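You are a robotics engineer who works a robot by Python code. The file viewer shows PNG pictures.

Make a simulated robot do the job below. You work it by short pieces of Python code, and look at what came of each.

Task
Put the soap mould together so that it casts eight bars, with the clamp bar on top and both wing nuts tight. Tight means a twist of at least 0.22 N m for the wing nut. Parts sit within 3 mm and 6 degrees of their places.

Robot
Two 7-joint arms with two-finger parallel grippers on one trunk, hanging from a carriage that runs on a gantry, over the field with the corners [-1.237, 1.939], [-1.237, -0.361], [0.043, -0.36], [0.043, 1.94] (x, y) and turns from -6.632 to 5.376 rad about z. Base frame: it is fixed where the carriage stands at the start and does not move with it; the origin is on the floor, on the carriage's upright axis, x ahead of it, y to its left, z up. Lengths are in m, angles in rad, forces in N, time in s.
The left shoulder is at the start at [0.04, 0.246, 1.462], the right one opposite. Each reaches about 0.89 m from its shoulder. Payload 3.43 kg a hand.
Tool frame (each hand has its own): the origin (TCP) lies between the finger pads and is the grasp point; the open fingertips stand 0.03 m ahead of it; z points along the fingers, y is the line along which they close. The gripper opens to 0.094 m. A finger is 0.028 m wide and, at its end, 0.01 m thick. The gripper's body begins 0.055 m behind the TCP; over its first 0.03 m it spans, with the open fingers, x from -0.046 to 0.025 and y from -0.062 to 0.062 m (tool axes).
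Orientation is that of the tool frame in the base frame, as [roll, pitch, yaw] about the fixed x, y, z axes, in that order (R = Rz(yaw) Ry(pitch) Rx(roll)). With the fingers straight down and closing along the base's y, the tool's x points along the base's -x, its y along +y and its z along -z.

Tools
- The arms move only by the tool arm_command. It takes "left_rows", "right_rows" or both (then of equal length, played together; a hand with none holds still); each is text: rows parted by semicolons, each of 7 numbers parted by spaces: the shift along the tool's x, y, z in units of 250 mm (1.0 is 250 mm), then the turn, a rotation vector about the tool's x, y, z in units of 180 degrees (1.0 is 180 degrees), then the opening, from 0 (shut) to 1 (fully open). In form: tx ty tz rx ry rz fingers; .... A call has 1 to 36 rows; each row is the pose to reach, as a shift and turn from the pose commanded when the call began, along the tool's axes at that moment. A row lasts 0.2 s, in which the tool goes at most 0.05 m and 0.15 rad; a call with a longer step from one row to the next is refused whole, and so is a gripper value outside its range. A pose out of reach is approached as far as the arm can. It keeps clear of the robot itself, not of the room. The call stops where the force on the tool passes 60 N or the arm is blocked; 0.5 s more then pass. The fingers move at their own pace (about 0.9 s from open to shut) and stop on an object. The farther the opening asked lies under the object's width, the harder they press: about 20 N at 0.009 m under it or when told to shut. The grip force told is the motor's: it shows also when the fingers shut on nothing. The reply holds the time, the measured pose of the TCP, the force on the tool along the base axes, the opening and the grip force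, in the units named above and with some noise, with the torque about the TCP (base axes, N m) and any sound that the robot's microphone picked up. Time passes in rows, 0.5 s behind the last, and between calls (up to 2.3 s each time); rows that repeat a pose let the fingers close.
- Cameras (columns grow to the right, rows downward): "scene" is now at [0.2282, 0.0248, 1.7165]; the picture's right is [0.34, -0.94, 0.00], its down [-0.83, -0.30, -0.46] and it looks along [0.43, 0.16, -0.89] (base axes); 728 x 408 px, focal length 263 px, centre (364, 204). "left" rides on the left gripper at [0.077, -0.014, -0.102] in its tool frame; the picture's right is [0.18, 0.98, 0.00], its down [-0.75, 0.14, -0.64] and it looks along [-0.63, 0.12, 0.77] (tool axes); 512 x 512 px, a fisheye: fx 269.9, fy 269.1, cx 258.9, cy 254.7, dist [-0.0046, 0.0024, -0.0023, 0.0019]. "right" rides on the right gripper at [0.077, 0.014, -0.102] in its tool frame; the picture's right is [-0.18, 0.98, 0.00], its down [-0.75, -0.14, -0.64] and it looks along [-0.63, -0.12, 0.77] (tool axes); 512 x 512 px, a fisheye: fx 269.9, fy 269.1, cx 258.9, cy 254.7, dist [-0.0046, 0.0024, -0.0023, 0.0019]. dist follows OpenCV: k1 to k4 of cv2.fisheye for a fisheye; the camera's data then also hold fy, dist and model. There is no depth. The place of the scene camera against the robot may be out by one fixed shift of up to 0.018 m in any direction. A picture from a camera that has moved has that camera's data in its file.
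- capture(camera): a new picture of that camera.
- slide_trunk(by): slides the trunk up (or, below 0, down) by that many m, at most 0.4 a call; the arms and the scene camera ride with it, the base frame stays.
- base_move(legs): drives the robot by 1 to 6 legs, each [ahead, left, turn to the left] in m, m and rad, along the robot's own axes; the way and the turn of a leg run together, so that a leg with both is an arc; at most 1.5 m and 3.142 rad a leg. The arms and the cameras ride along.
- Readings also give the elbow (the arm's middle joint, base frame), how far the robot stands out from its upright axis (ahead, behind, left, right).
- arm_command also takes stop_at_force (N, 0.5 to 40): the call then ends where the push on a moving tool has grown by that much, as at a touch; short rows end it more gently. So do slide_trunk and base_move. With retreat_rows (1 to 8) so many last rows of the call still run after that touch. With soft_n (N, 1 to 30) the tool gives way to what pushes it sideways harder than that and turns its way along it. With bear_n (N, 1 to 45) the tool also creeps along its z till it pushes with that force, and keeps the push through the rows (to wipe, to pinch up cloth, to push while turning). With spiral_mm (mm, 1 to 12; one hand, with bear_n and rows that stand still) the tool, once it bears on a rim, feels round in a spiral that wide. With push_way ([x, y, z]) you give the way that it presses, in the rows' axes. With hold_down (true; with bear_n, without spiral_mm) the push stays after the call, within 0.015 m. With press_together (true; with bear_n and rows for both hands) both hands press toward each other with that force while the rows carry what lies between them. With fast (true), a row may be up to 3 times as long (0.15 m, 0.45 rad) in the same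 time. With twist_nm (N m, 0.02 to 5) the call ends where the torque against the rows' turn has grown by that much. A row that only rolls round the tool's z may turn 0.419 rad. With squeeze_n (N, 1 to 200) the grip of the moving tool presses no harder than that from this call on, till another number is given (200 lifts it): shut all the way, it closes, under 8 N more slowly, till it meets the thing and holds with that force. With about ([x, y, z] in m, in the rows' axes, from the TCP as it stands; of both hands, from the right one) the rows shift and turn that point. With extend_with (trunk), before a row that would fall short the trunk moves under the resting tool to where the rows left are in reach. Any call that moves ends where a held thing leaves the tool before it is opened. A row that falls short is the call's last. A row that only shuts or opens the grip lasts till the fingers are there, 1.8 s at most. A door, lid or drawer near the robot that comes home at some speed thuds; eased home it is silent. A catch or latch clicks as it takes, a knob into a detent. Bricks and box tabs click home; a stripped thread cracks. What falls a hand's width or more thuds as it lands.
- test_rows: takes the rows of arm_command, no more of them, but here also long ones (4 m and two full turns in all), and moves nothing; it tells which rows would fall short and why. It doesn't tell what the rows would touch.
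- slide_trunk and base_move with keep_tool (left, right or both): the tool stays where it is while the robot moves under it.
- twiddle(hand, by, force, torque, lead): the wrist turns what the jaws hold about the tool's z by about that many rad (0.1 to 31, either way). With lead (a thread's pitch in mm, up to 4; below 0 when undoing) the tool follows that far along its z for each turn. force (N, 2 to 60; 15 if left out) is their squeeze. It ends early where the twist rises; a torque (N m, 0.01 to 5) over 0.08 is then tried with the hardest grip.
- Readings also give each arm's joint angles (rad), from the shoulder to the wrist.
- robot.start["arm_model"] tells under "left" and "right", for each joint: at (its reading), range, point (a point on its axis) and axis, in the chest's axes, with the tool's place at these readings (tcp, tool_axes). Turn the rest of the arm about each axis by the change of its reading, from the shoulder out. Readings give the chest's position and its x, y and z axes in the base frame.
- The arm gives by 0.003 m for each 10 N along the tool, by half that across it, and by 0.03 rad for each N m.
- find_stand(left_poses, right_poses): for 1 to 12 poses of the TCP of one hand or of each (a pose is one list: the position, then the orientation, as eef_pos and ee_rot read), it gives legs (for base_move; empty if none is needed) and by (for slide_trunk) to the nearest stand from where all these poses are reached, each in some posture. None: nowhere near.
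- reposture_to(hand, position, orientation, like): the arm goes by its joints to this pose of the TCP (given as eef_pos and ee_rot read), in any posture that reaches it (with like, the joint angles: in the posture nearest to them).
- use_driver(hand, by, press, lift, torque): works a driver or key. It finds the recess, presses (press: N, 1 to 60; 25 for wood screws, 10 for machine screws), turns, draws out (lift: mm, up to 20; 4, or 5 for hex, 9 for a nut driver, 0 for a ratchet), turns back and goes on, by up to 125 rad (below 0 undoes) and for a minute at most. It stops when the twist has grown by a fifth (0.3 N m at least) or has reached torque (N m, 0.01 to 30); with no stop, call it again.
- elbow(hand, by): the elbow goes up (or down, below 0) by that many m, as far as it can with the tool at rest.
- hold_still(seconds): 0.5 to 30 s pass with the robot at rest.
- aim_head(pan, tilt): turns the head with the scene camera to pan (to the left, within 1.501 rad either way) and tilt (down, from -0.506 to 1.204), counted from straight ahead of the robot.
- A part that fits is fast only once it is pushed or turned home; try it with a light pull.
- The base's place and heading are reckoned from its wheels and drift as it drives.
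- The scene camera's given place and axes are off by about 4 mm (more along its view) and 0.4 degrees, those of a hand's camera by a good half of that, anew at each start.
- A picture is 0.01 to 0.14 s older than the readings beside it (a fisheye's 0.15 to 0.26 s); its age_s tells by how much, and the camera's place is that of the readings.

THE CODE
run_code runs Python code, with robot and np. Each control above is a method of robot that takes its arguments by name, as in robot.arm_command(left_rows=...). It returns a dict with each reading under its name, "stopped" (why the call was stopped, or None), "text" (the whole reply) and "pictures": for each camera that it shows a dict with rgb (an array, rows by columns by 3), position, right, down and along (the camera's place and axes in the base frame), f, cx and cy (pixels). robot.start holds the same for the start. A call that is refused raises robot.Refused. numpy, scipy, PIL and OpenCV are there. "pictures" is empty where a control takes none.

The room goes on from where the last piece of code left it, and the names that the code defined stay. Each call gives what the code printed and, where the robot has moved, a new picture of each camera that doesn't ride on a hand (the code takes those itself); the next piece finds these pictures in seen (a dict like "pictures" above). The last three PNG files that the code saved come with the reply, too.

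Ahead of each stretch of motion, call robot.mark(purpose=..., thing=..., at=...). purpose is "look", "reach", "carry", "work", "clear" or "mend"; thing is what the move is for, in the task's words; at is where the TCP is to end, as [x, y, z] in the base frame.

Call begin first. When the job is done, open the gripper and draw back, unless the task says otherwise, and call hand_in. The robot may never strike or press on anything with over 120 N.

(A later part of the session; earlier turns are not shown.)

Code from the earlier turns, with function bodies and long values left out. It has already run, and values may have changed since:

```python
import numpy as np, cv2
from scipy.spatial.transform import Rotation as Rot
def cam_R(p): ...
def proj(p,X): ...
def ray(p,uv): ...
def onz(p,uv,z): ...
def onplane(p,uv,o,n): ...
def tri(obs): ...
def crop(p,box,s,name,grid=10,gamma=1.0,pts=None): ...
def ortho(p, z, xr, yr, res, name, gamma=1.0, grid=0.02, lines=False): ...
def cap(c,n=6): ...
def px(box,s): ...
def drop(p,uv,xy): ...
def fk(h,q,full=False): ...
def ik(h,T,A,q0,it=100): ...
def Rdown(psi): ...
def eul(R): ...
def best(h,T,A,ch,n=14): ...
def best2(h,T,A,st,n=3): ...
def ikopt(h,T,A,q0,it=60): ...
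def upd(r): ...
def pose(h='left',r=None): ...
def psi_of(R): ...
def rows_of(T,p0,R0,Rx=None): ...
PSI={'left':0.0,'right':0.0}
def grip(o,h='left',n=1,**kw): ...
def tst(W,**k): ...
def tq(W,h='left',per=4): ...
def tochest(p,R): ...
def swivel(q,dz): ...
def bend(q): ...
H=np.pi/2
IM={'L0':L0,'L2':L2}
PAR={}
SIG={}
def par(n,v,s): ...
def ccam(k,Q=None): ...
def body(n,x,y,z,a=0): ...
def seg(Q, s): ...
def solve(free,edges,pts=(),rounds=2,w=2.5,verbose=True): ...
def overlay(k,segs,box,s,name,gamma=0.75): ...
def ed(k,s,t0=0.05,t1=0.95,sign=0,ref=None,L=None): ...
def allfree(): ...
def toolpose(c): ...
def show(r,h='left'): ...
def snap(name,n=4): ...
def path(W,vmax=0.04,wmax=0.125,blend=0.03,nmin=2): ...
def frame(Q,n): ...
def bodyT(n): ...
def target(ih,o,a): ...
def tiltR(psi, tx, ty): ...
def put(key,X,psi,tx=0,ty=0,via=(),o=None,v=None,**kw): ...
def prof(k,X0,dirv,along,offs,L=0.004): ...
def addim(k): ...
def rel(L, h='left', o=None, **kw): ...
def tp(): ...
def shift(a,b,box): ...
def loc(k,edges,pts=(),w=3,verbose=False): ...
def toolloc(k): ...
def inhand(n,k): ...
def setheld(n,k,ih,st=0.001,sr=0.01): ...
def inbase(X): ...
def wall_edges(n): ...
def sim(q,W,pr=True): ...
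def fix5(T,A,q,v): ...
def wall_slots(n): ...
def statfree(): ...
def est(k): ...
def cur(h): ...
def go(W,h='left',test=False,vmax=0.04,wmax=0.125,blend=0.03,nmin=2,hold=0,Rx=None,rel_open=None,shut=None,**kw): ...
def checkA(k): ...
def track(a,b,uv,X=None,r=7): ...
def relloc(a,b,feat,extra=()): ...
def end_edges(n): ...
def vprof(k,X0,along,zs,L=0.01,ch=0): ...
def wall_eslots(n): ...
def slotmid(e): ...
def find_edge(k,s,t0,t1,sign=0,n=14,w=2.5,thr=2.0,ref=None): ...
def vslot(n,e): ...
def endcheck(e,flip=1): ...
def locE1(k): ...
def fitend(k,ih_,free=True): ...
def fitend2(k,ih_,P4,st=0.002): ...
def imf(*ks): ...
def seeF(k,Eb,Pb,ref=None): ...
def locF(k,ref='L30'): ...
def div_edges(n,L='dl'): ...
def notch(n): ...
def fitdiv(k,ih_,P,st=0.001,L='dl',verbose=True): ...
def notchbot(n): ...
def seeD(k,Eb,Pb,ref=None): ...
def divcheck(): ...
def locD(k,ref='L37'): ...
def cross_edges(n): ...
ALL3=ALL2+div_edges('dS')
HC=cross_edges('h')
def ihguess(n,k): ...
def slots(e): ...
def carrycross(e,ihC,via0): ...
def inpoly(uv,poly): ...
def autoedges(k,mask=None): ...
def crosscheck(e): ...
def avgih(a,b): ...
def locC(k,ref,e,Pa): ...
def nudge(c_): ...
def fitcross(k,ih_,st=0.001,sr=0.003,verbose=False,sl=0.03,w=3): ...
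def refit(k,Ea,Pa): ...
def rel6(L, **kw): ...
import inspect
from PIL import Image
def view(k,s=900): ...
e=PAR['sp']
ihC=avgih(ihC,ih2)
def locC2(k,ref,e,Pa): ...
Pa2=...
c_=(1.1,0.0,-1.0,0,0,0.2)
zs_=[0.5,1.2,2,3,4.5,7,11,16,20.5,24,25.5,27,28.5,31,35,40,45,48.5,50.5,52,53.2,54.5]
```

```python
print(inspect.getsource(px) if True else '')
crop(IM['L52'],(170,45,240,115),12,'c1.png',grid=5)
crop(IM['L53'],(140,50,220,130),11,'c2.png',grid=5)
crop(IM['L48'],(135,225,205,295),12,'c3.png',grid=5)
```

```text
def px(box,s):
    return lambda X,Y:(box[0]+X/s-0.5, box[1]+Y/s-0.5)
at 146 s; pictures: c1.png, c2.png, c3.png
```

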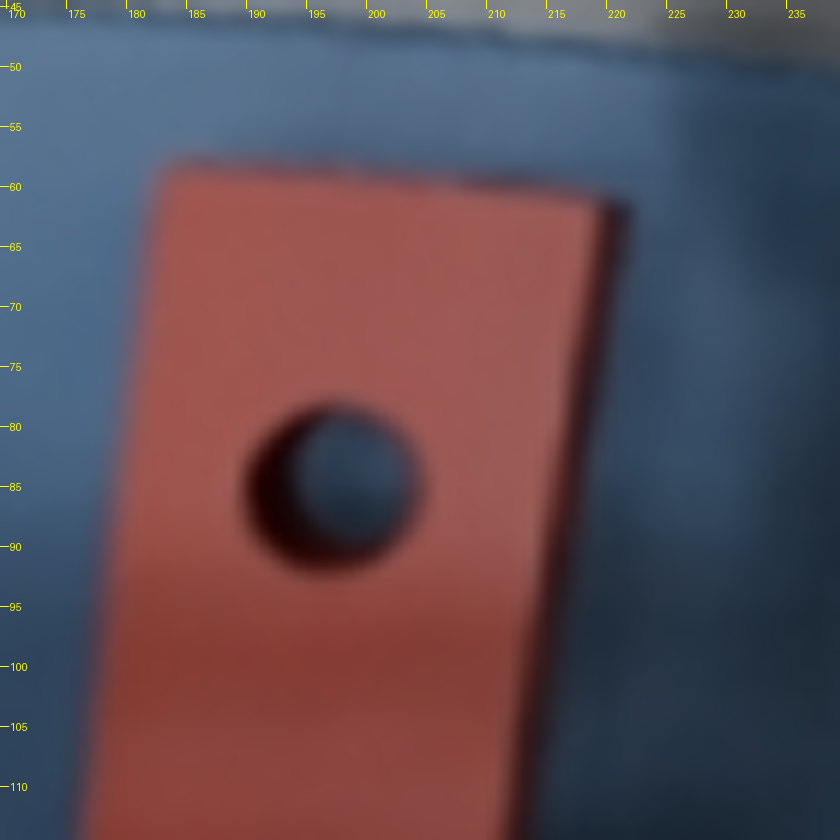

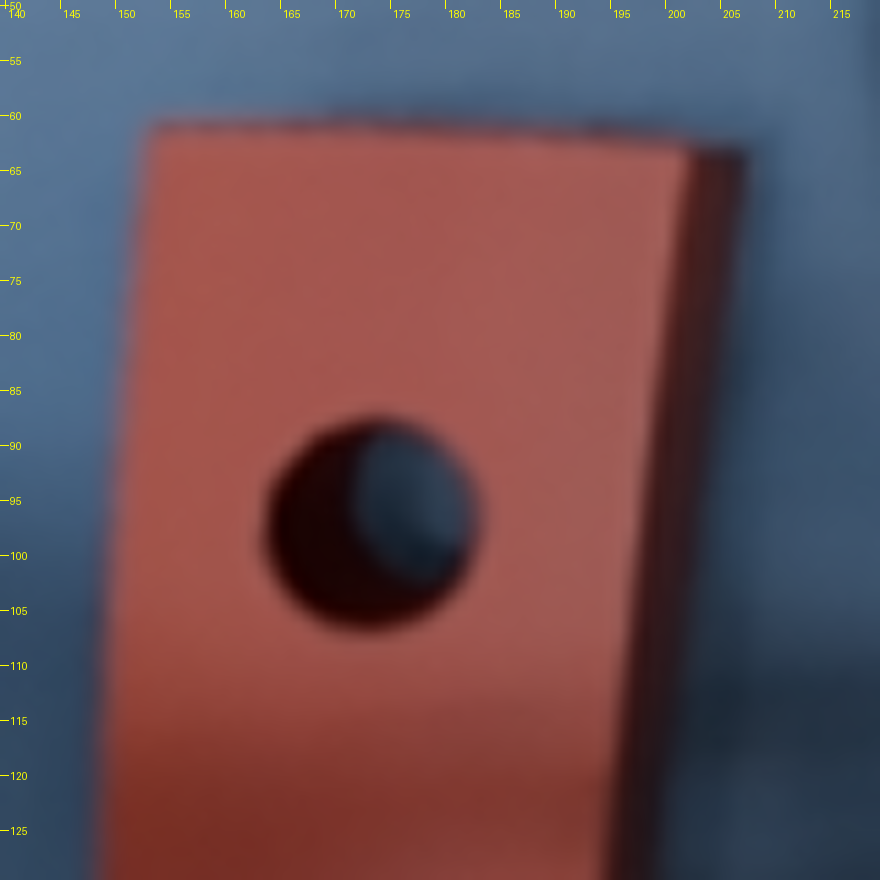

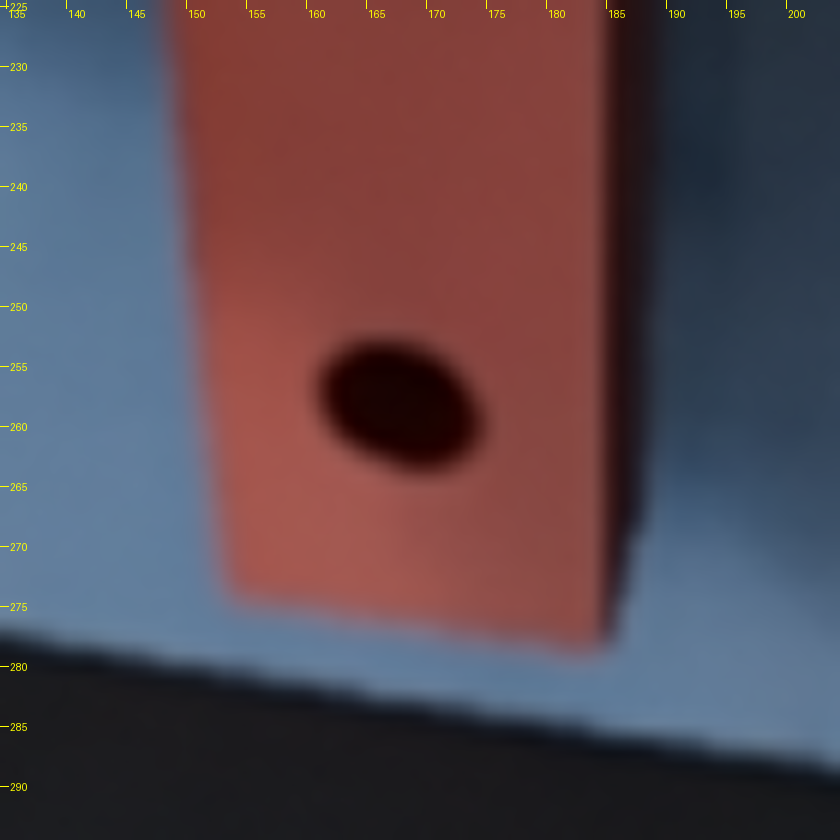

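```python
crop(IM['L47'],(160,195,230,265),12,'c1.png',grid=5)
f52=px((170,45),12); f53=px((140,50),11); f48=px((135,225),12)
for k_,uv in (('L52',f52(334,488)),('L53',f53(371,523)),('L48',f48(400,405))):
    print(k_,onz(ccam(k_),uv,0.827))
print(tri([(ccam('L52'),f52(334,488)),(ccam('L53'),f53(371,523))]))
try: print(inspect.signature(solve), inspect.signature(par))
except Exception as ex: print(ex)
print([ (k_,np.round(toolloc(k_)[0],3),round(np.degrees(psi_of(toolloc(k_)[1])))) for k_ in IM if k_+'_t0' in PAR])
```

```text
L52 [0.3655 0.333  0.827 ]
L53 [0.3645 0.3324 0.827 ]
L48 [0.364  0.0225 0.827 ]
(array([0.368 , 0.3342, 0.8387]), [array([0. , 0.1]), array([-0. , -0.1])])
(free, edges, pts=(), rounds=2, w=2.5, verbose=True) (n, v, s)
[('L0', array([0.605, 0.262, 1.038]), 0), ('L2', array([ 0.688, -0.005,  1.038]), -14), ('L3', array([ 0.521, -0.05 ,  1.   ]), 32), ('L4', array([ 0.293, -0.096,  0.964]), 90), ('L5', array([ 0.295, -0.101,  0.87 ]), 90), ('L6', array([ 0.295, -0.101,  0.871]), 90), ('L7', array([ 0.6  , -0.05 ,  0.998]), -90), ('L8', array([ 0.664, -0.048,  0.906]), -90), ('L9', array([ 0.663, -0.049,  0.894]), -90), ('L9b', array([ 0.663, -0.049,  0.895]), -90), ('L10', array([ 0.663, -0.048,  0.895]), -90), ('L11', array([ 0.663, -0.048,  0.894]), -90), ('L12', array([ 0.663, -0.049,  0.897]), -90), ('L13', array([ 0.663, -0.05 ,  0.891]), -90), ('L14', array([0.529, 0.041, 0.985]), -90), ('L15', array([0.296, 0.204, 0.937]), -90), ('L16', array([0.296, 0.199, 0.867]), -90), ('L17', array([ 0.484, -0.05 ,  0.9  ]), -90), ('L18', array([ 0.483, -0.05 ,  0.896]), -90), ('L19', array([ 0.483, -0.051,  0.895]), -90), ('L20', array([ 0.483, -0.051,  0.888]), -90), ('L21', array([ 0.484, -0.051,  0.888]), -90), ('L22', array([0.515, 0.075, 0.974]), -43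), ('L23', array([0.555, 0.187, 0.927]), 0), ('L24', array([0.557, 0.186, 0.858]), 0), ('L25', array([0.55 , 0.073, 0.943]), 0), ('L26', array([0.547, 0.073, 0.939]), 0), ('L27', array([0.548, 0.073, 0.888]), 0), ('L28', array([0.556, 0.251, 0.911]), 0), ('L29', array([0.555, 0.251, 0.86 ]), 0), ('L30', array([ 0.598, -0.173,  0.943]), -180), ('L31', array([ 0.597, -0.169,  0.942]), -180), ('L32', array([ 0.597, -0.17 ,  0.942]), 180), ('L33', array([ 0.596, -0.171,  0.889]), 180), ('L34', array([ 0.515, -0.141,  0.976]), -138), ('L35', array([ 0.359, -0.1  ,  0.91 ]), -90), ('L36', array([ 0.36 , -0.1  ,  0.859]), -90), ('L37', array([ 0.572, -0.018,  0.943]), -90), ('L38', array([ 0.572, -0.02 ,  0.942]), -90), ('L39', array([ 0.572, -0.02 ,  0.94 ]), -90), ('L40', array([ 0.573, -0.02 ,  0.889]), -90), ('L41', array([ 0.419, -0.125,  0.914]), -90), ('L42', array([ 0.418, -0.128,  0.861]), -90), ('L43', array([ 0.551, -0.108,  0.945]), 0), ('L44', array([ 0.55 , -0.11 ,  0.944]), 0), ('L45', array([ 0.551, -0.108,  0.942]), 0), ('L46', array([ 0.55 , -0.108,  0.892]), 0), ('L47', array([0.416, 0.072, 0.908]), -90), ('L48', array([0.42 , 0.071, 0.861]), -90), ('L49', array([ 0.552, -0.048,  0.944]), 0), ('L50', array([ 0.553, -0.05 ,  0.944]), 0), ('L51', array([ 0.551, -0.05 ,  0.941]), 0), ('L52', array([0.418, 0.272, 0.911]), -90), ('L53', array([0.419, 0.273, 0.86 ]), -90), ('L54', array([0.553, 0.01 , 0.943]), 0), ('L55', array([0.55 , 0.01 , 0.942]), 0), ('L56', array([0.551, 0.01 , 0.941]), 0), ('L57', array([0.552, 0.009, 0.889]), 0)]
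at 146 s; pictures: c1.png
```

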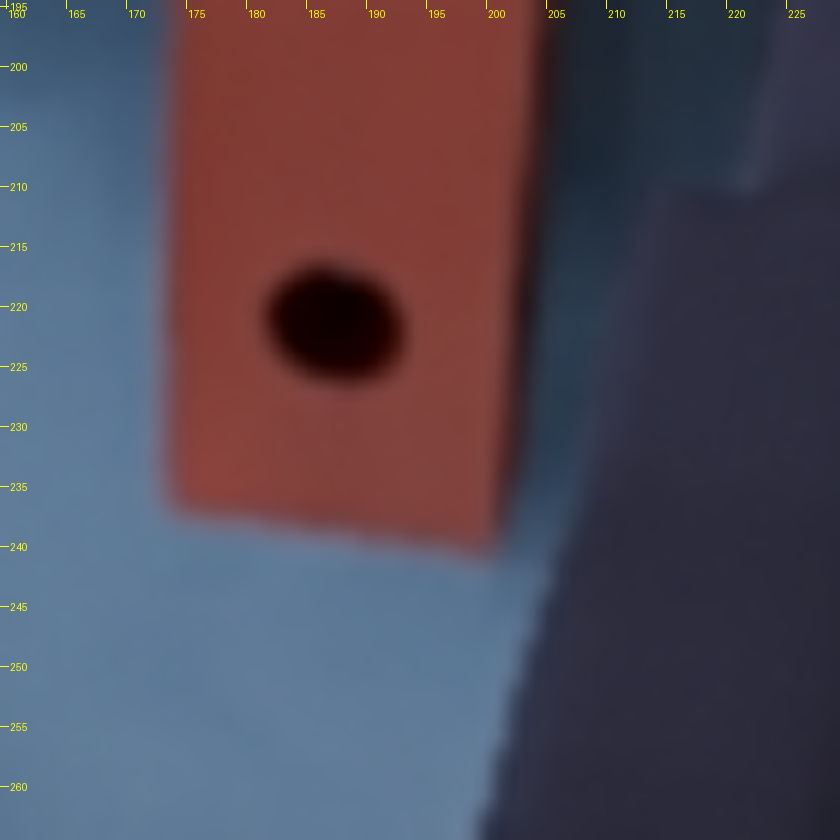

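```python
f47=px((160,195),12)
print(tri([(ccam('L47'),f47(335,322)),(ccam('L48'),f48(400,405))]))
body('bar',0.3677,0.1825,0.8365,0.0)
par('bw',0.0125,0.002); par('bl',0.170,0.004); par('bt',0.012,0.004); par('hs',0.1522,0.002); par('hr',0.005,0.002)
for a,s_ in (('x',0.003),('y',0.005),('z',0.006),('a',0.02)): SIG['bar.'+a]=(PAR['bar.'+a],s_)
def bar_edges(n):
    o=[(n,'bw,-bl','bw,bl'),(n,'-bw,-bl','-bw,bl'),(n,'-bw,bl','bw,bl'),(n,'-bw,-bl','bw,-bl'),(n,'bw,-bl,-bt','bw,bl,-bt'),(n,'-bw,-bl,-bt','-bw,bl,-bt')]
    for s_ in ('hs','-hs'):
        for i in range(8):
            a0,a1=i*np.pi/4,(i+1)*np.pi/4
            o.append((n,'hr*%.4f,%s+hr*%.4f'%(np.cos(a0),s_,np.sin(a0)),'hr*%.4f,%s+hr*%.4f'%(np.cos(a1),s_,np.sin(a1))))
    return o
BAR=bar_edges('bar')
overlay('L15',BAR,(256,0,512,330),3,'o1.png'); overlay('L14',BAR,(0,0,256,330),3,'o2.png'); overlay('L16',BAR,(256,0,512,330),3,'o3.png')
```

```text
(array([0.3659, 0.0289, 0.8337]), [array([0.1, 0.1]), array([-0.2, -0.1])])
at 146 s; pictures: o1.png, o2.png, o3.png
```

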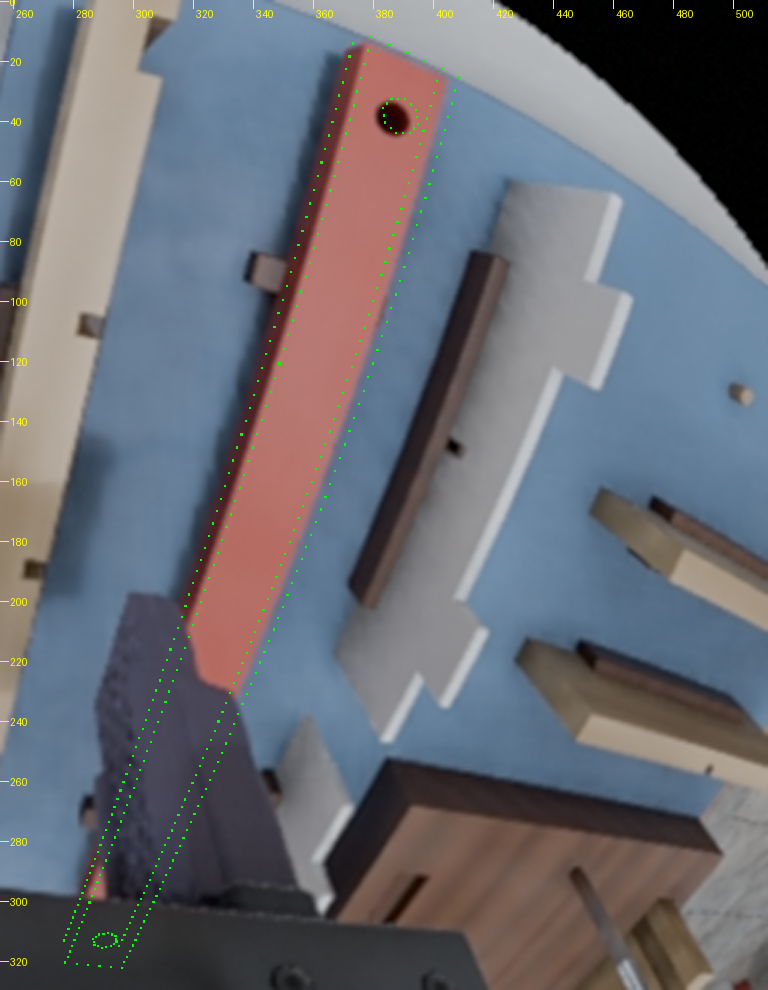

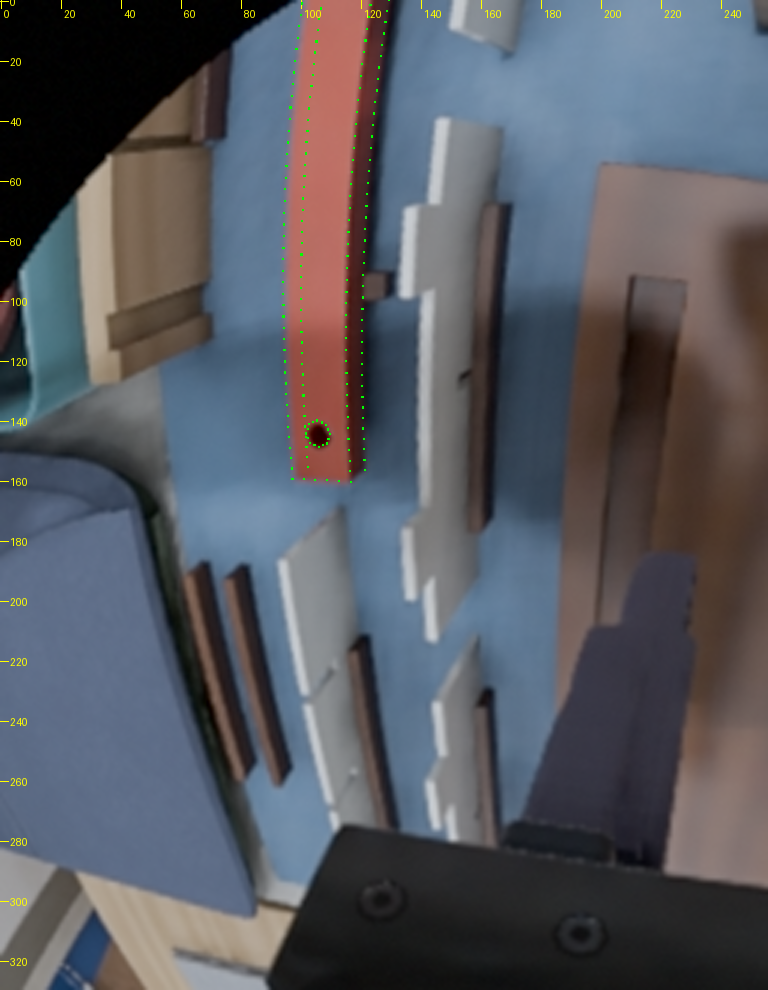

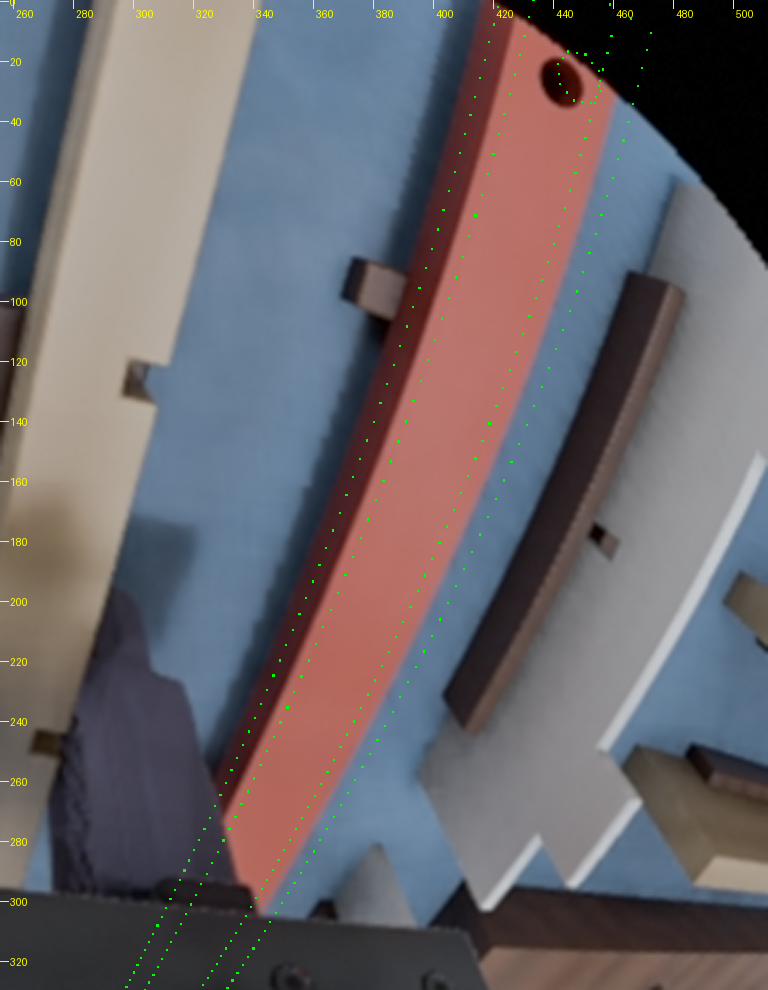

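```python
PAR['bar.x']=0.3663; PAR['bar.z']=0.8345; PAR['bw']=0.012; PAR['bt']=0.010; PAR['bar.y']=0.182
g15=px((256,0),3); g14=px((0,0),3)
Pb=[('L52','bar','0,hs',f52(334,488)),('L53','bar','0,hs',f53(371,523)),('L48','bar','0,-hs',f48(400,405)),('L47','bar','0,-hs',f47(335,322)),
    ('L15','bar','0,hs',g15(393,119)),('L16','bar','0,hs',g15(561,82)),('L14','bar','0,-hs',g14(318,434)),
    ('L52','bar','-bw,bl',f52(160,158)),('L52','bar','bw,bl',f52(603,200)),('L53','bar','-bw,bl',f53(146,120)),('L53','bar','bw,bl',f53(694,147)),('L53','bar','bw,bl,-bt',f53(750,150)),('L52','bar','bw,bl,-bt',f52(636,203)),
    ('L48','bar','-bw,-bl',f48(226,600)),('L48','bar','bw,-bl',f48(603,660)),('L47','bar','-bw,-bl',f47(164,511)),('L47','bar','bw,-bl',f47(494,558))]
fb=['bar.x','bar.y','bar.z','bar.a','bw','bl','bt','hs']
SAVE=dict(PAR)
solve(fb+imf('L52','L53','L48'),[],Pb,rounds=1)
Eb=[]
for k_,t0,t1 in (('L52',.55,.95),('L53',.6,.95),('L48',.05,.55),('L47',.05,.55),('L15',.5,.95),('L16',.4,.9),('L14',.05,.4)):
    ed(k_,BAR[0],t0,t1,0,None,Eb); ed(k_,BAR[1],t0,t1,0,None,Eb)
overlay('L53',BAR,(130,50,230,150),9,'o1.png'); overlay('L16',BAR,(356,0,512,200),4,'o3.png'); overlay('L48',BAR,(130,200,230,300),9,'o2.png')
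```

```text
('L52', 'bar', '0,hs') [0.07 0.21]
('L53', 'bar', '0,hs') [0.01 0.06]
('L48', 'bar', '0,-hs') [-0.09  0.08]
('L47', 'bar', '0,-hs') [ 0.02 -0.01]
('L15', 'bar', '0,hs') [-0.84  0.22]
('L16', 'bar', '0,hs') [ 0.65 -0.15]
('L14', 'bar', '0,-hs') [0.07 0.39]
('L52', 'bar', '-bw,bl') [-0.13  0.37]
('L52', 'bar', 'bw,bl') [ 0.06 -0.25]
('L53', 'bar', '-bw,bl') [0.21 0.25]
('L53', 'bar', 'bw,bl') [-0.1  -0.13]
('L53', 'bar', 'bw,bl,-bt') [-0.02 -0.2 ]
('L52', 'bar', 'bw,bl,-bt') [ 0.03 -0.32]
('L48', 'bar', '-bw,-bl') [-0.18 -0.11]
('L48', 'bar', 'bw,-bl') [ 0.25 -0.05]
('L47', 'bar', '-bw,-bl') [-0.   -0.21]
('L47', 'bar', 'bw,-bl') [-0.07 -0.08]
bar.x 366.24±0.14; bar.y 180.94±0.17; bar.z 832.93±0.48; bar.a -3.75±1.29; bw 11.94±0.10; bl 170.39±0.32; bt 12.97±1.18; hs 152.46±0.26
at 146 s; pictures: o1.png, o3.png, o2.png
```

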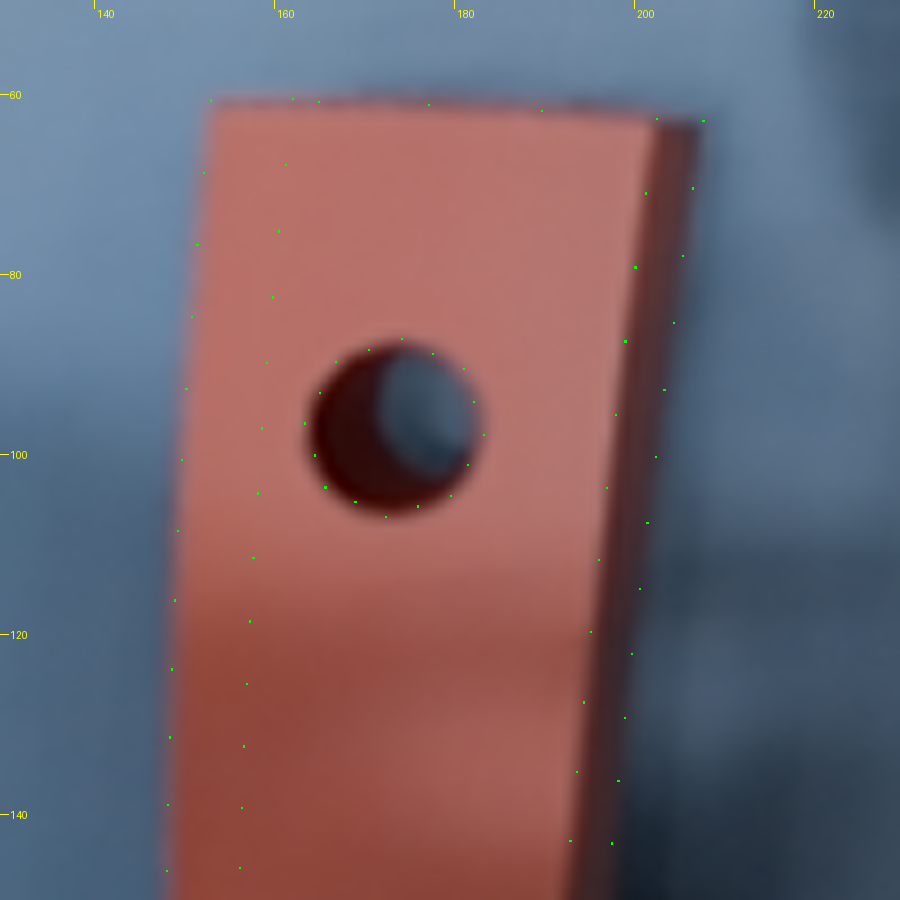

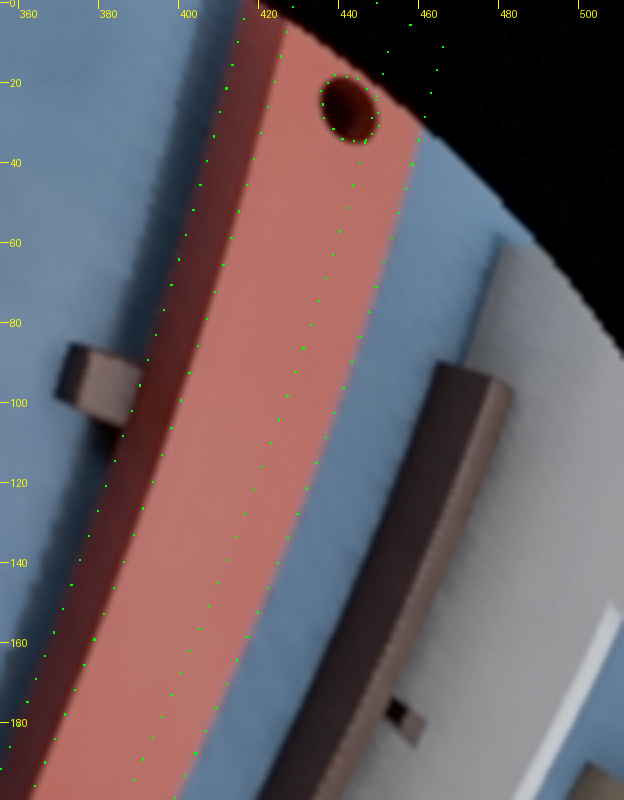

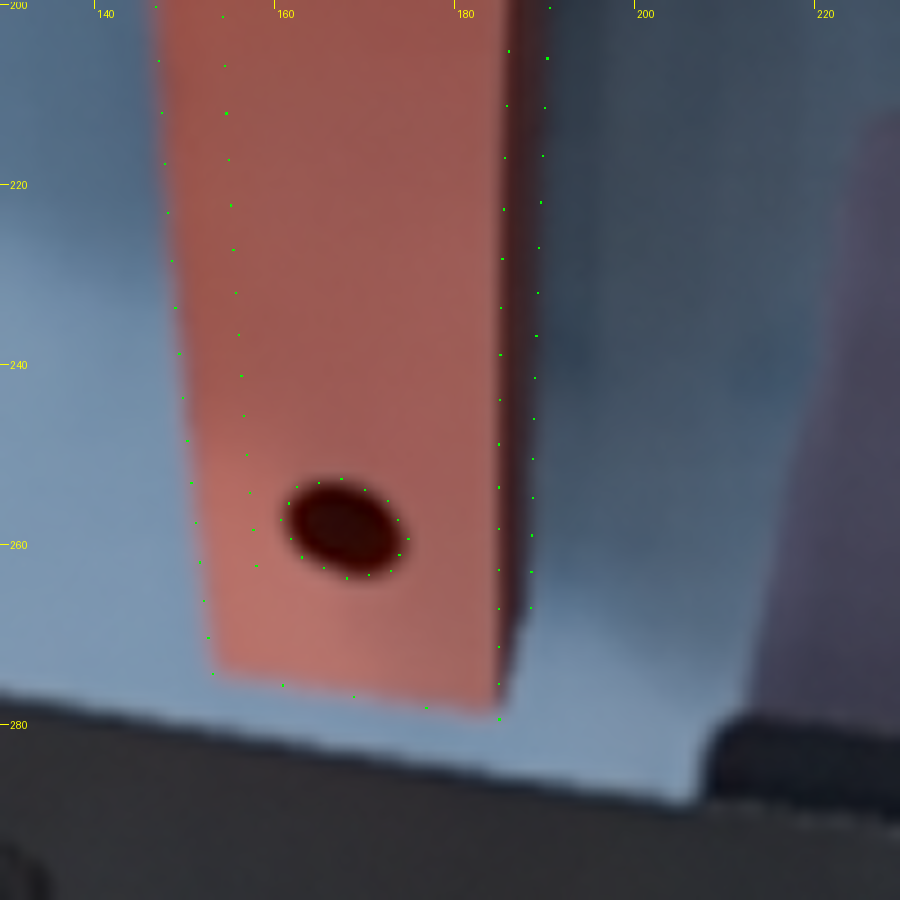

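```python
par('sr',0.004,0.001)
def circ(n,cx,cy,r,z,m=12):
    return [(n,'%s+%s*%.4f,%s+%s*%.4f,%s'%(cx,r,np.cos(2*np.pi*i/m),cy,r,np.sin(2*np.pi*i/m),z),'%s+%s*%.4f,%s+%s*%.4f,%s'%(cx,r,np.cos(2*np.pi*(i+1)/m),cy,r,np.sin(2*np.pi*(i+1)/m),z)) for i in range(m)]
STUD=[]
for s_ in ('sy','-sy'):
    STUD+=circ('base','0',s_,'sr','sh')+circ('base','0',s_,'sr','0')+[('base','0,%s,0'%s_,'0,%s,sh'%s_)]
def studview(k,s_,file,r=22,sc=16):
    uv=proj(ccam(k),frame(PAR,'base')(0,s_*PAR['sy'],PAR['sh']-0.008)); b=(int(uv[0])-r,int(uv[1])-r,int(uv[0])+r,int(uv[1])+r); print(k,b)
    overlay(k,STUD,b,sc,file); return b
ims=[]
for k_,s_ in (('L54',1),('L49',1),('L49',-1),('L43',-1),('L25',1),('L30',-1)):
    studview(k_,s_,'t.png',r=22,sc=11); ims.append(np.array(Image.open('t.png').convert('RGB')))
Image.fromarray(np.vstack([np.hstack(ims[:3]),np.hstack(ims[3:])])).save('o.png')
import os; os.remove('t.png')
```

```text
L54 (360, 237, 404, 281)
L49 (414, 246, 458, 290)
L49 (25, 189, 69, 233)
L43 (92, 197, 136, 241)
L25 (275, 227, 319, 271)
L30 (274, 229, 318, 273)
at 146 s; pictures: o.png
```

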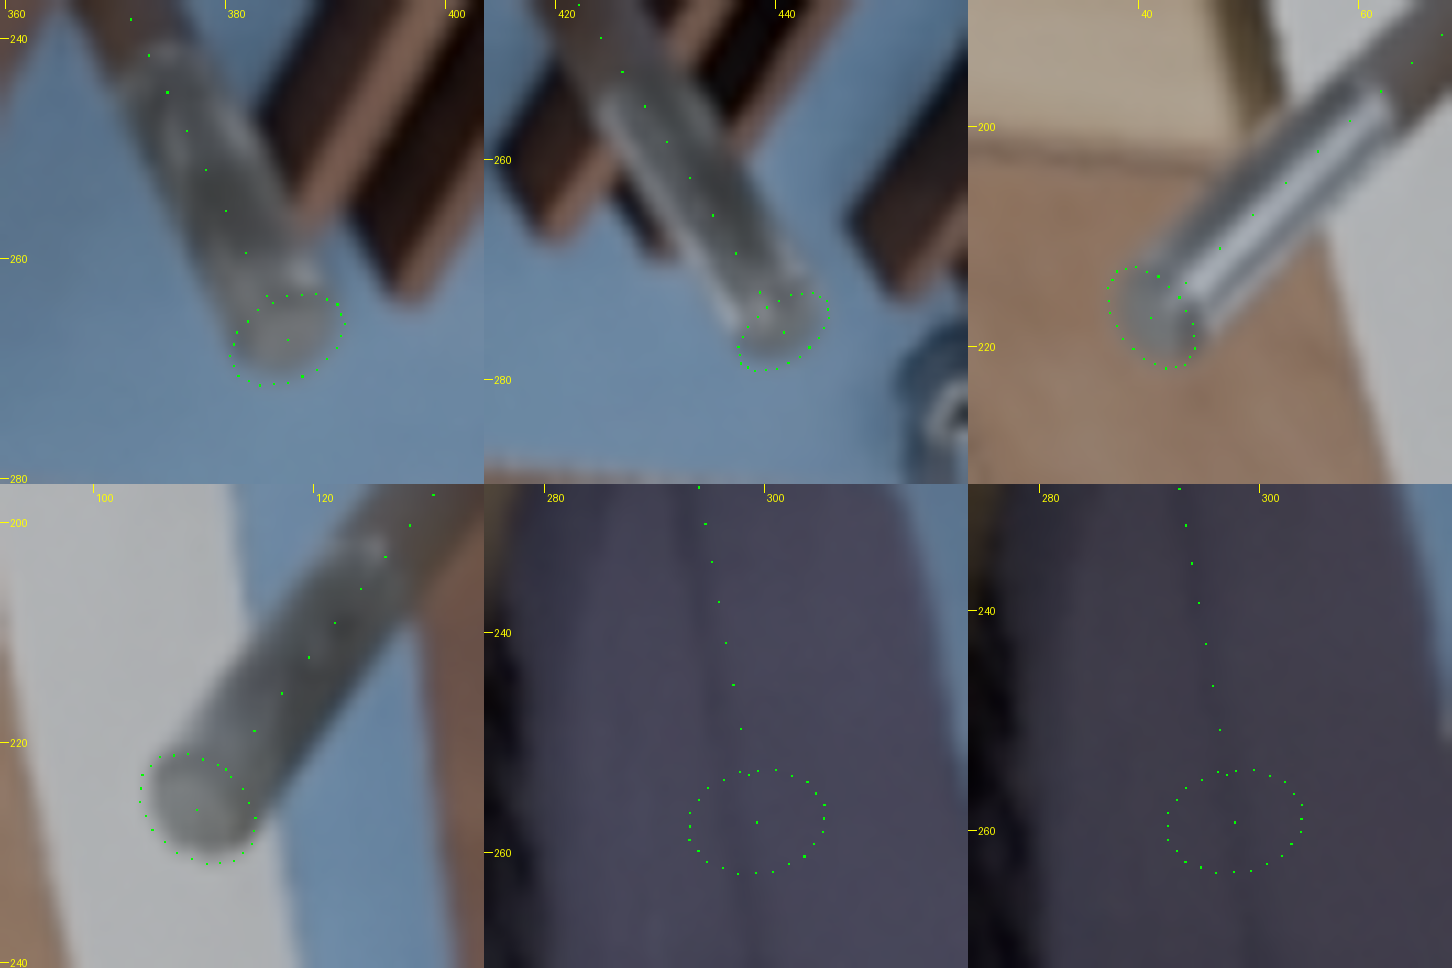

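```python
p,_=tp()
W=[(p[0],p[1],0.955,PSI['left'],0.19,0.025),(0.46,0.095,0.96,-0.8,0.32),(0.372,0.175,0.93,-H+0.04,0.45),(0.3662,0.181,0.90,-H-0.0037,0.45,0.02)]
T=go(W,test=True,rel_open=0.19,hold=1)
print(tq([(0.45,0.1,0.95,-0.8),(0.3662,0.181,0.90,-H),(0.3662,0.181,0.8525,-H),(0.3662,0.181,0.90,-H),(0.44,0.10,0.96,-H),(0.573,-0.05,0.965,-H),(0.573,-0.05,0.918,-H)])[0])
```

```text
19 rows: every row is in reach
every row is in reach
at 146 s; pictures: scene
```

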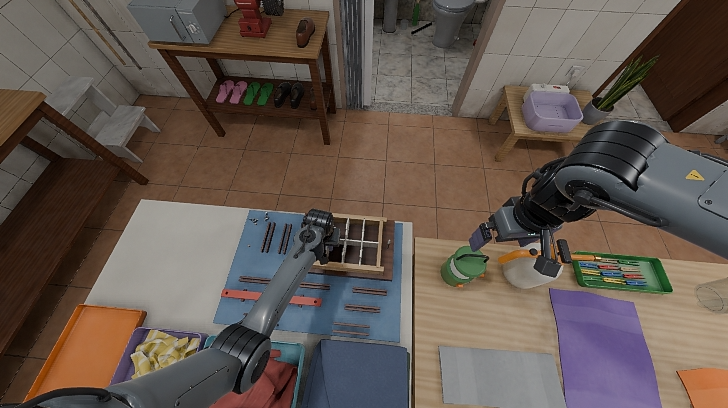

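```python
robot.mark(purpose='reach',thing='clamp bar',at=[0.3662,0.181,0.8525])
r=go(W,rel_open=0.19,hold=1)
snap('L58'); view('L58')
overlay('L58',BAR,(130,0,400,310),3,'o.png')
```

```text
t 150.7 stop None | p [0.364  0.1806 0.8996] psi -89.92 tilt [-0.15 -0.22] F [-0.2, -0.5, -0.7] T [-0.02, -0.02, 0.02] w 0.0421 gf 0.0 q [-0.41  0.02  0.43  1.72 -0.73 -1.28 -1.01]
L58 [0.3641 0.1813 0.8996]
at 151 s; pictures: scene, L58_v.png, o.png
```

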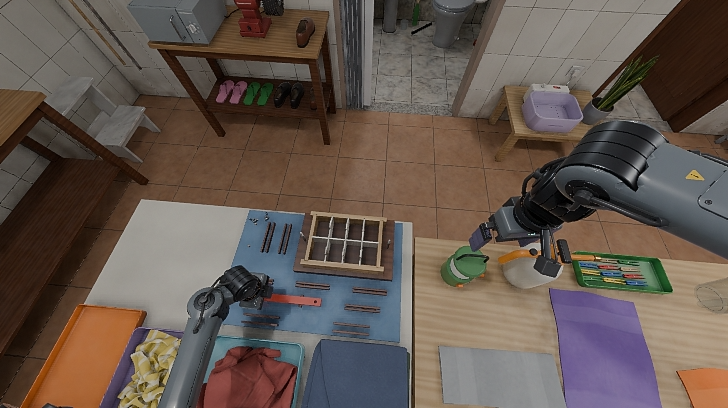

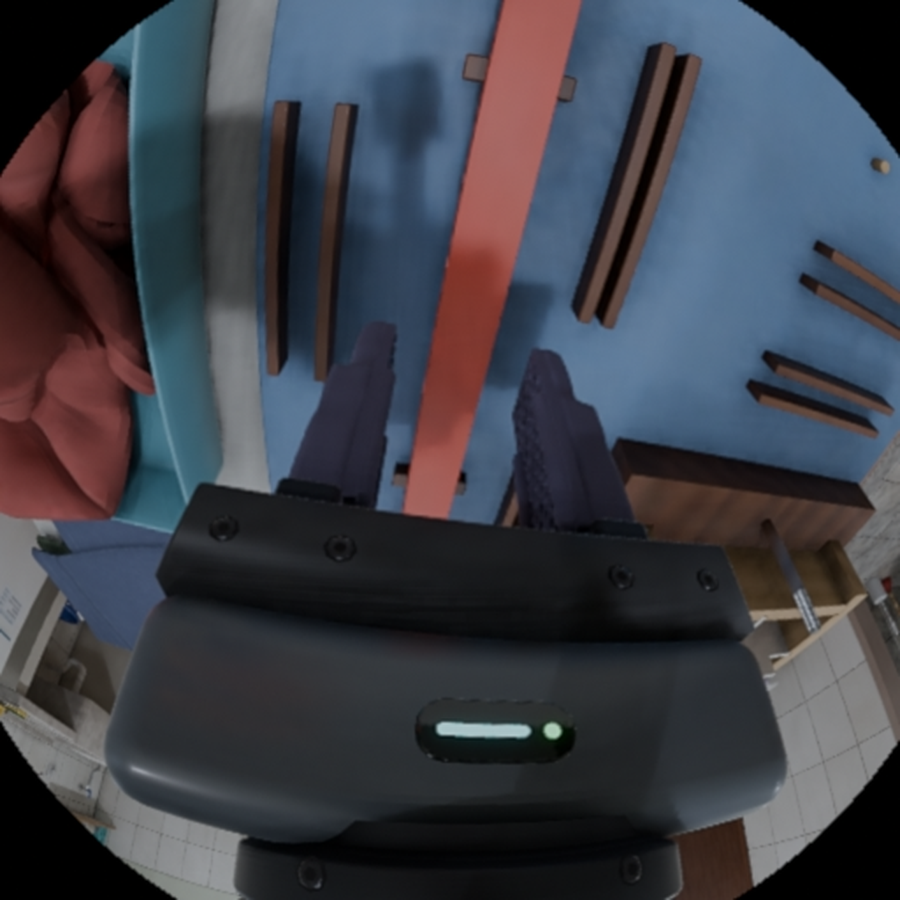

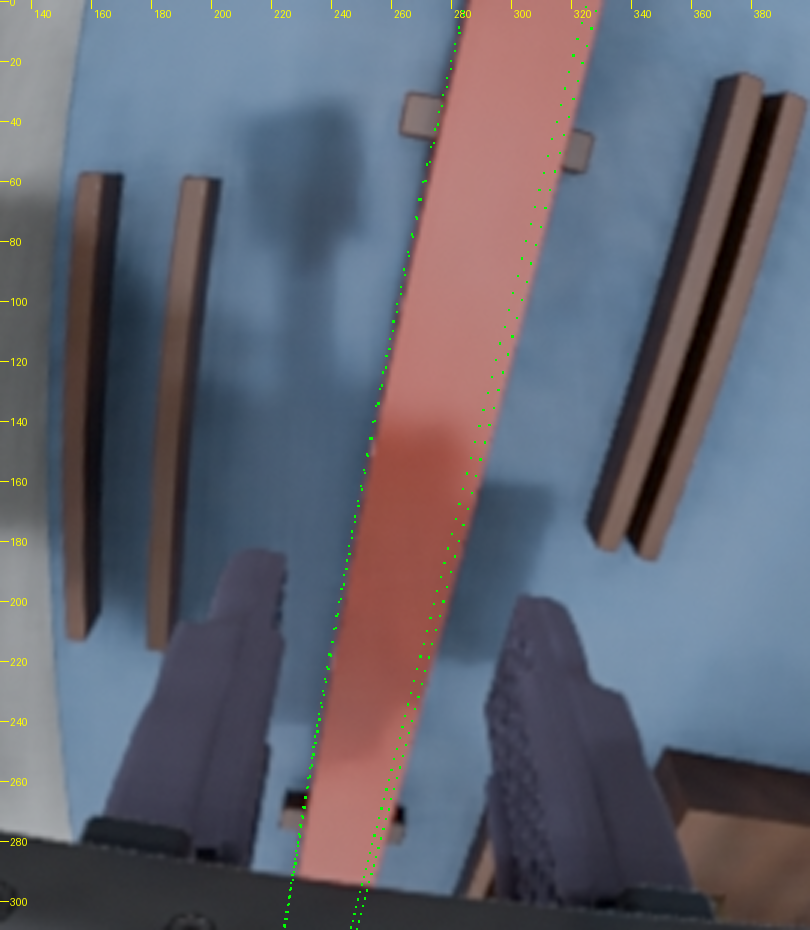

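```python
def multi(items,file,sc=10,grid=5):
    ims=[]
    for k_,b in items:
        crop(IM[k_],b,sc,'t.png',grid=grid,gamma=0.7); ims.append(np.array(Image.open('t.png').convert('RGB')))
    os.remove('t.png')
    Image.fromarray(np.vstack(ims)).save(file)
multi([('L58',(250,20,340,65)),('L52',(160,130,250,170)),('L53',(135,160,225,200))],'o1.png')
multi([('L58',(200,255,290,290)),('L47',(160,135,250,175)),('L48',(135,160,225,200))],'o2.png')
```

```text
at 151 s; pictures: o1.png, o2.png
```

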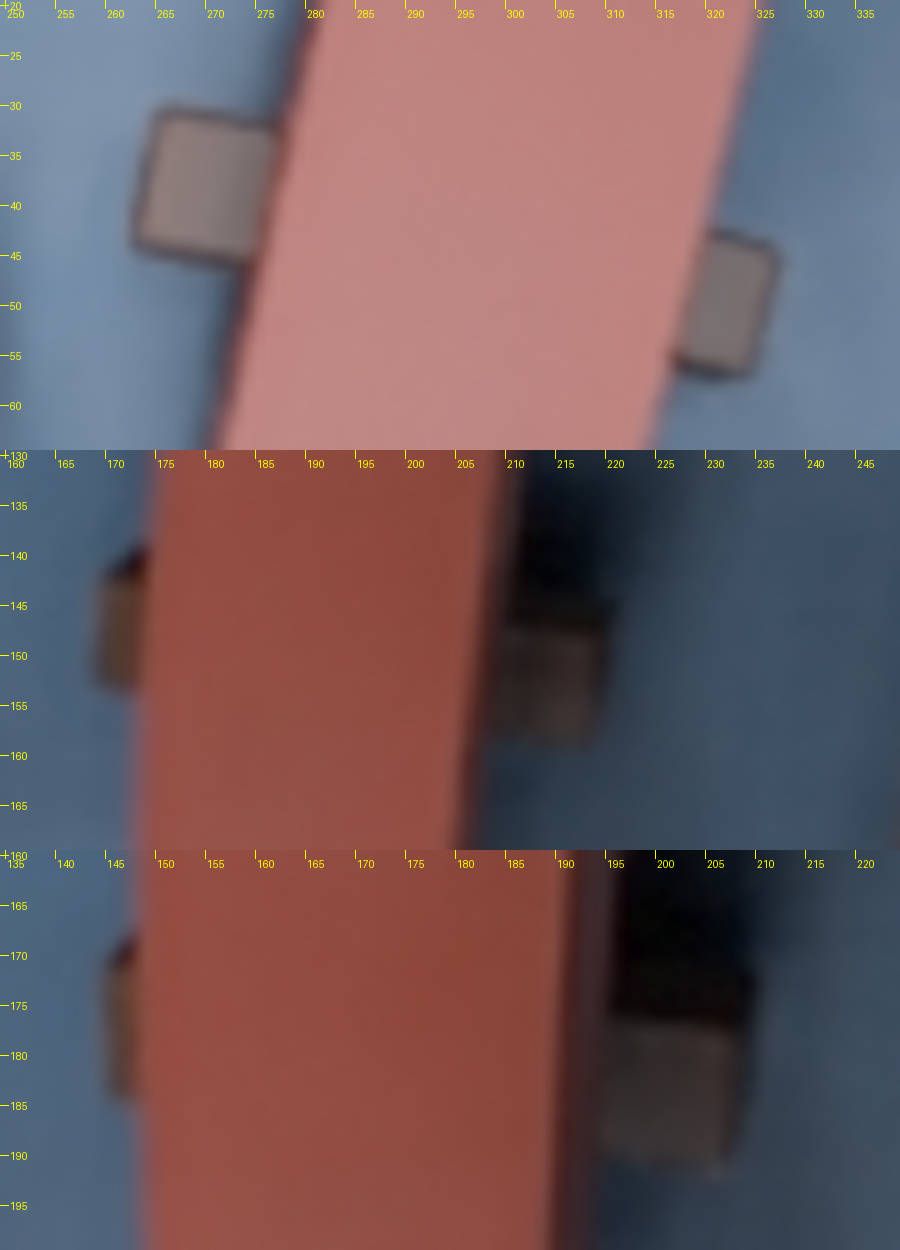

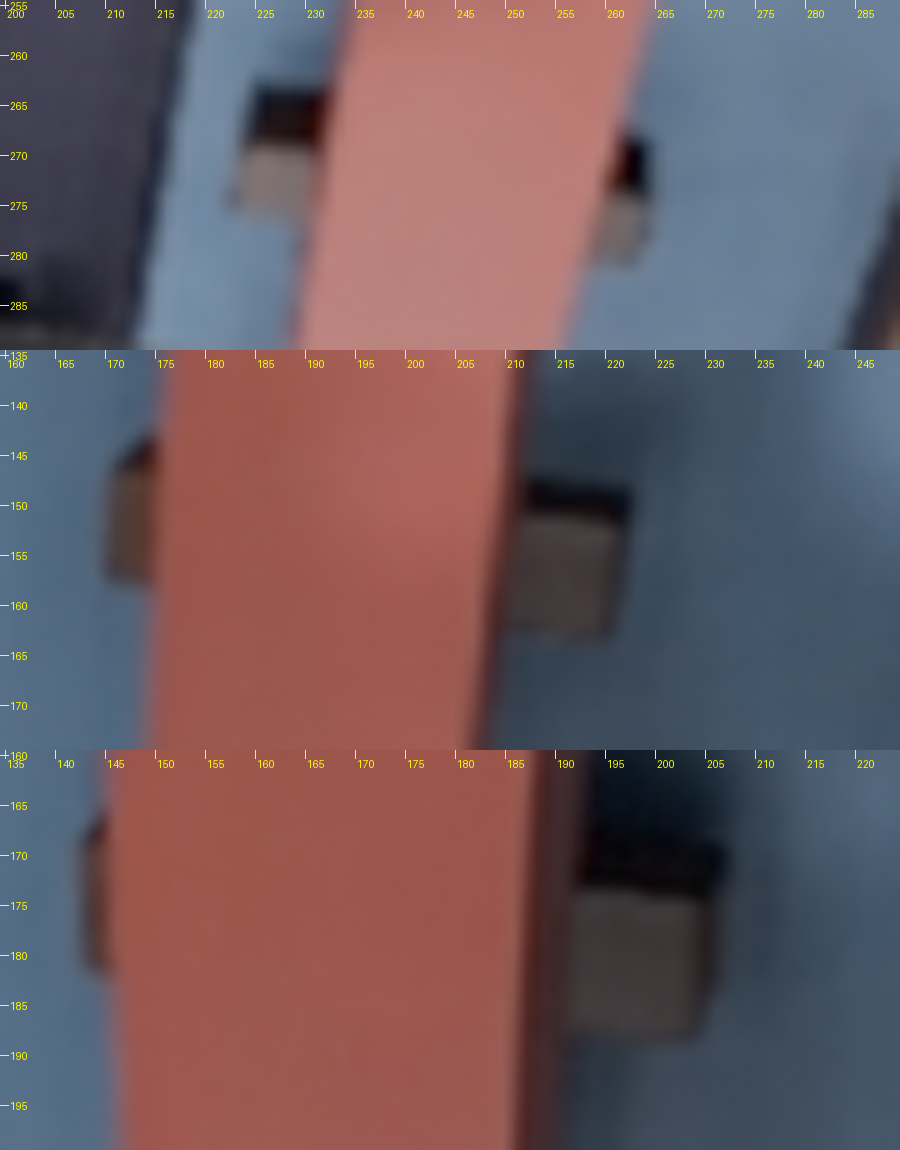

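```python
par('rl',0.02,0.002); par('rw',0.005,0.001); par('r1',0.10,0.005); par('r2',-0.10,0.005); par('rx1',0,0.002); par('rx2',0,0.002)
def q_(b,Y0): 
    f=px(b,10); return lambda X,Y:f(X,Y-Y0)
a58=q_((250,20),0); a52=q_((160,130),450); a53=q_((135,160),850); b58=q_((200,255),0); b47=q_((160,135),350); b48=q_((135,160),750)
Pr=[('L58','bar','rx1-rl,r1+rw,-bt',a58(157,102)),('L58','bar','rx1-rl,r1-rw,-bt',a58(128,250)),('L58','bar','rx1+rl,r1+rw,-bt',a58(783,247)),('L58','bar','rx1+rl,r1-rw,-bt',a58(752,385)),
('L52','bar','rx1-rl,r1+rw,-bt',a52(101,572)),('L52','bar','rx1-rl,r1-rw,-bt',a52(93,689)),('L52','bar','rx1+rl,r1+rw,-bt',a52(603,631)),('L52','bar','rx1+rl,r1-rw,-bt',a52(592,750)),
('L53','bar','rx1-rl,r1+rw,-bt',a53(105,960)),('L53','bar','rx1-rl,r1-rw,-bt',a53(110,1101)),('L53','bar','rx1+rl,r1+rw,-bt',a53(738,1025)),('L53','bar','rx1+rl,r1-rw,-bt',a53(731,1175)),
('L58','bar','rx2-rl,r2+rw,-bt',b58(241,139)),('L58','bar','rx2-rl,r2-rw,-bt',b58(229,212)),('L58','bar','rx2+rl,r2+rw,-bt',b58(653,198)),('L58','bar','rx2+rl,r2-rw,-bt',b58(638,268)),
('L47','bar','rx2-rl,r2+rw,-bt',b47(110,467)),('L47','bar','rx2-rl,r2-rw,-bt',b47(104,583)),('L47','bar','rx2+rl,r2+rw,-bt',b47(621,522)),('L47','bar','rx2+rl,r2-rw,-bt',b47(610,644)),
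('L48','bar','rx2-rl,r2+rw,-bt',b48(80,837)),('L48','bar','rx2-rl,r2-rw,-bt',b48(85,972)),('L48','bar','rx2+rl,r2+rw,-bt',b48(707,895)),('L48','bar','rx2+rl,r2-rw,-bt',b48(702,1045))]
SIG['bt']=(0.012,0.0004); SIG['hs']=(0.1522,0.0002); SIG['bar.z']=(0.833,0.0005)
Eb=[]
for k_,t0,t1 in (('L52',.4,.95),('L53',.55,.95),('L48',.05,.5),('L47',.05,.55),('L58',.2,.85)):
    ed(k_,BAR[0],t0,t1,0,None,Eb); ed(k_,BAR[1],t0,t1,0,None,Eb)
fr_=fb+['rl','rw','r1','r2','rx1','rx2']+imf('L52','L53','L48','L58')
solve(fr_,[],Pb+Pr,rounds=1,verbose=False)
overlay('L58',BAR,(240,0,340,100),9,'o.png')
print(toolloc('L58')); print(inhand('bar','L58'))
```

```text
bar.x 366.13±0.12; bar.y 180.80±0.15; bar.z 833.11±0.26; bar.a -2.87±0.79; bw 11.95±0.09; bl 170.19±0.21; bt 12.99±0.33; hs 152.30±0.14; rl 19.63±0.07; rw 4.87±0.06; r1 100.74±0.24; r2 -99.88±0.24; rx1 0.19±0.15; rx2 0.21±0.16
(array([0.3633, 0.1818, 0.9004]), array([[-0.0013,  1.    , -0.0032],
       [ 1.    ,  0.0013, -0.0033],
       [-0.0033, -0.0032, -1.    ]]))
(array([-0.0007,  0.003 ,  0.0673]), array([[-0.0041,  1.    , -0.0033],
       [ 1.    ,  0.0041, -0.0032],
       [-0.0032, -0.0033, -1.    ]]))
at 151 s; pictures: o.png
```

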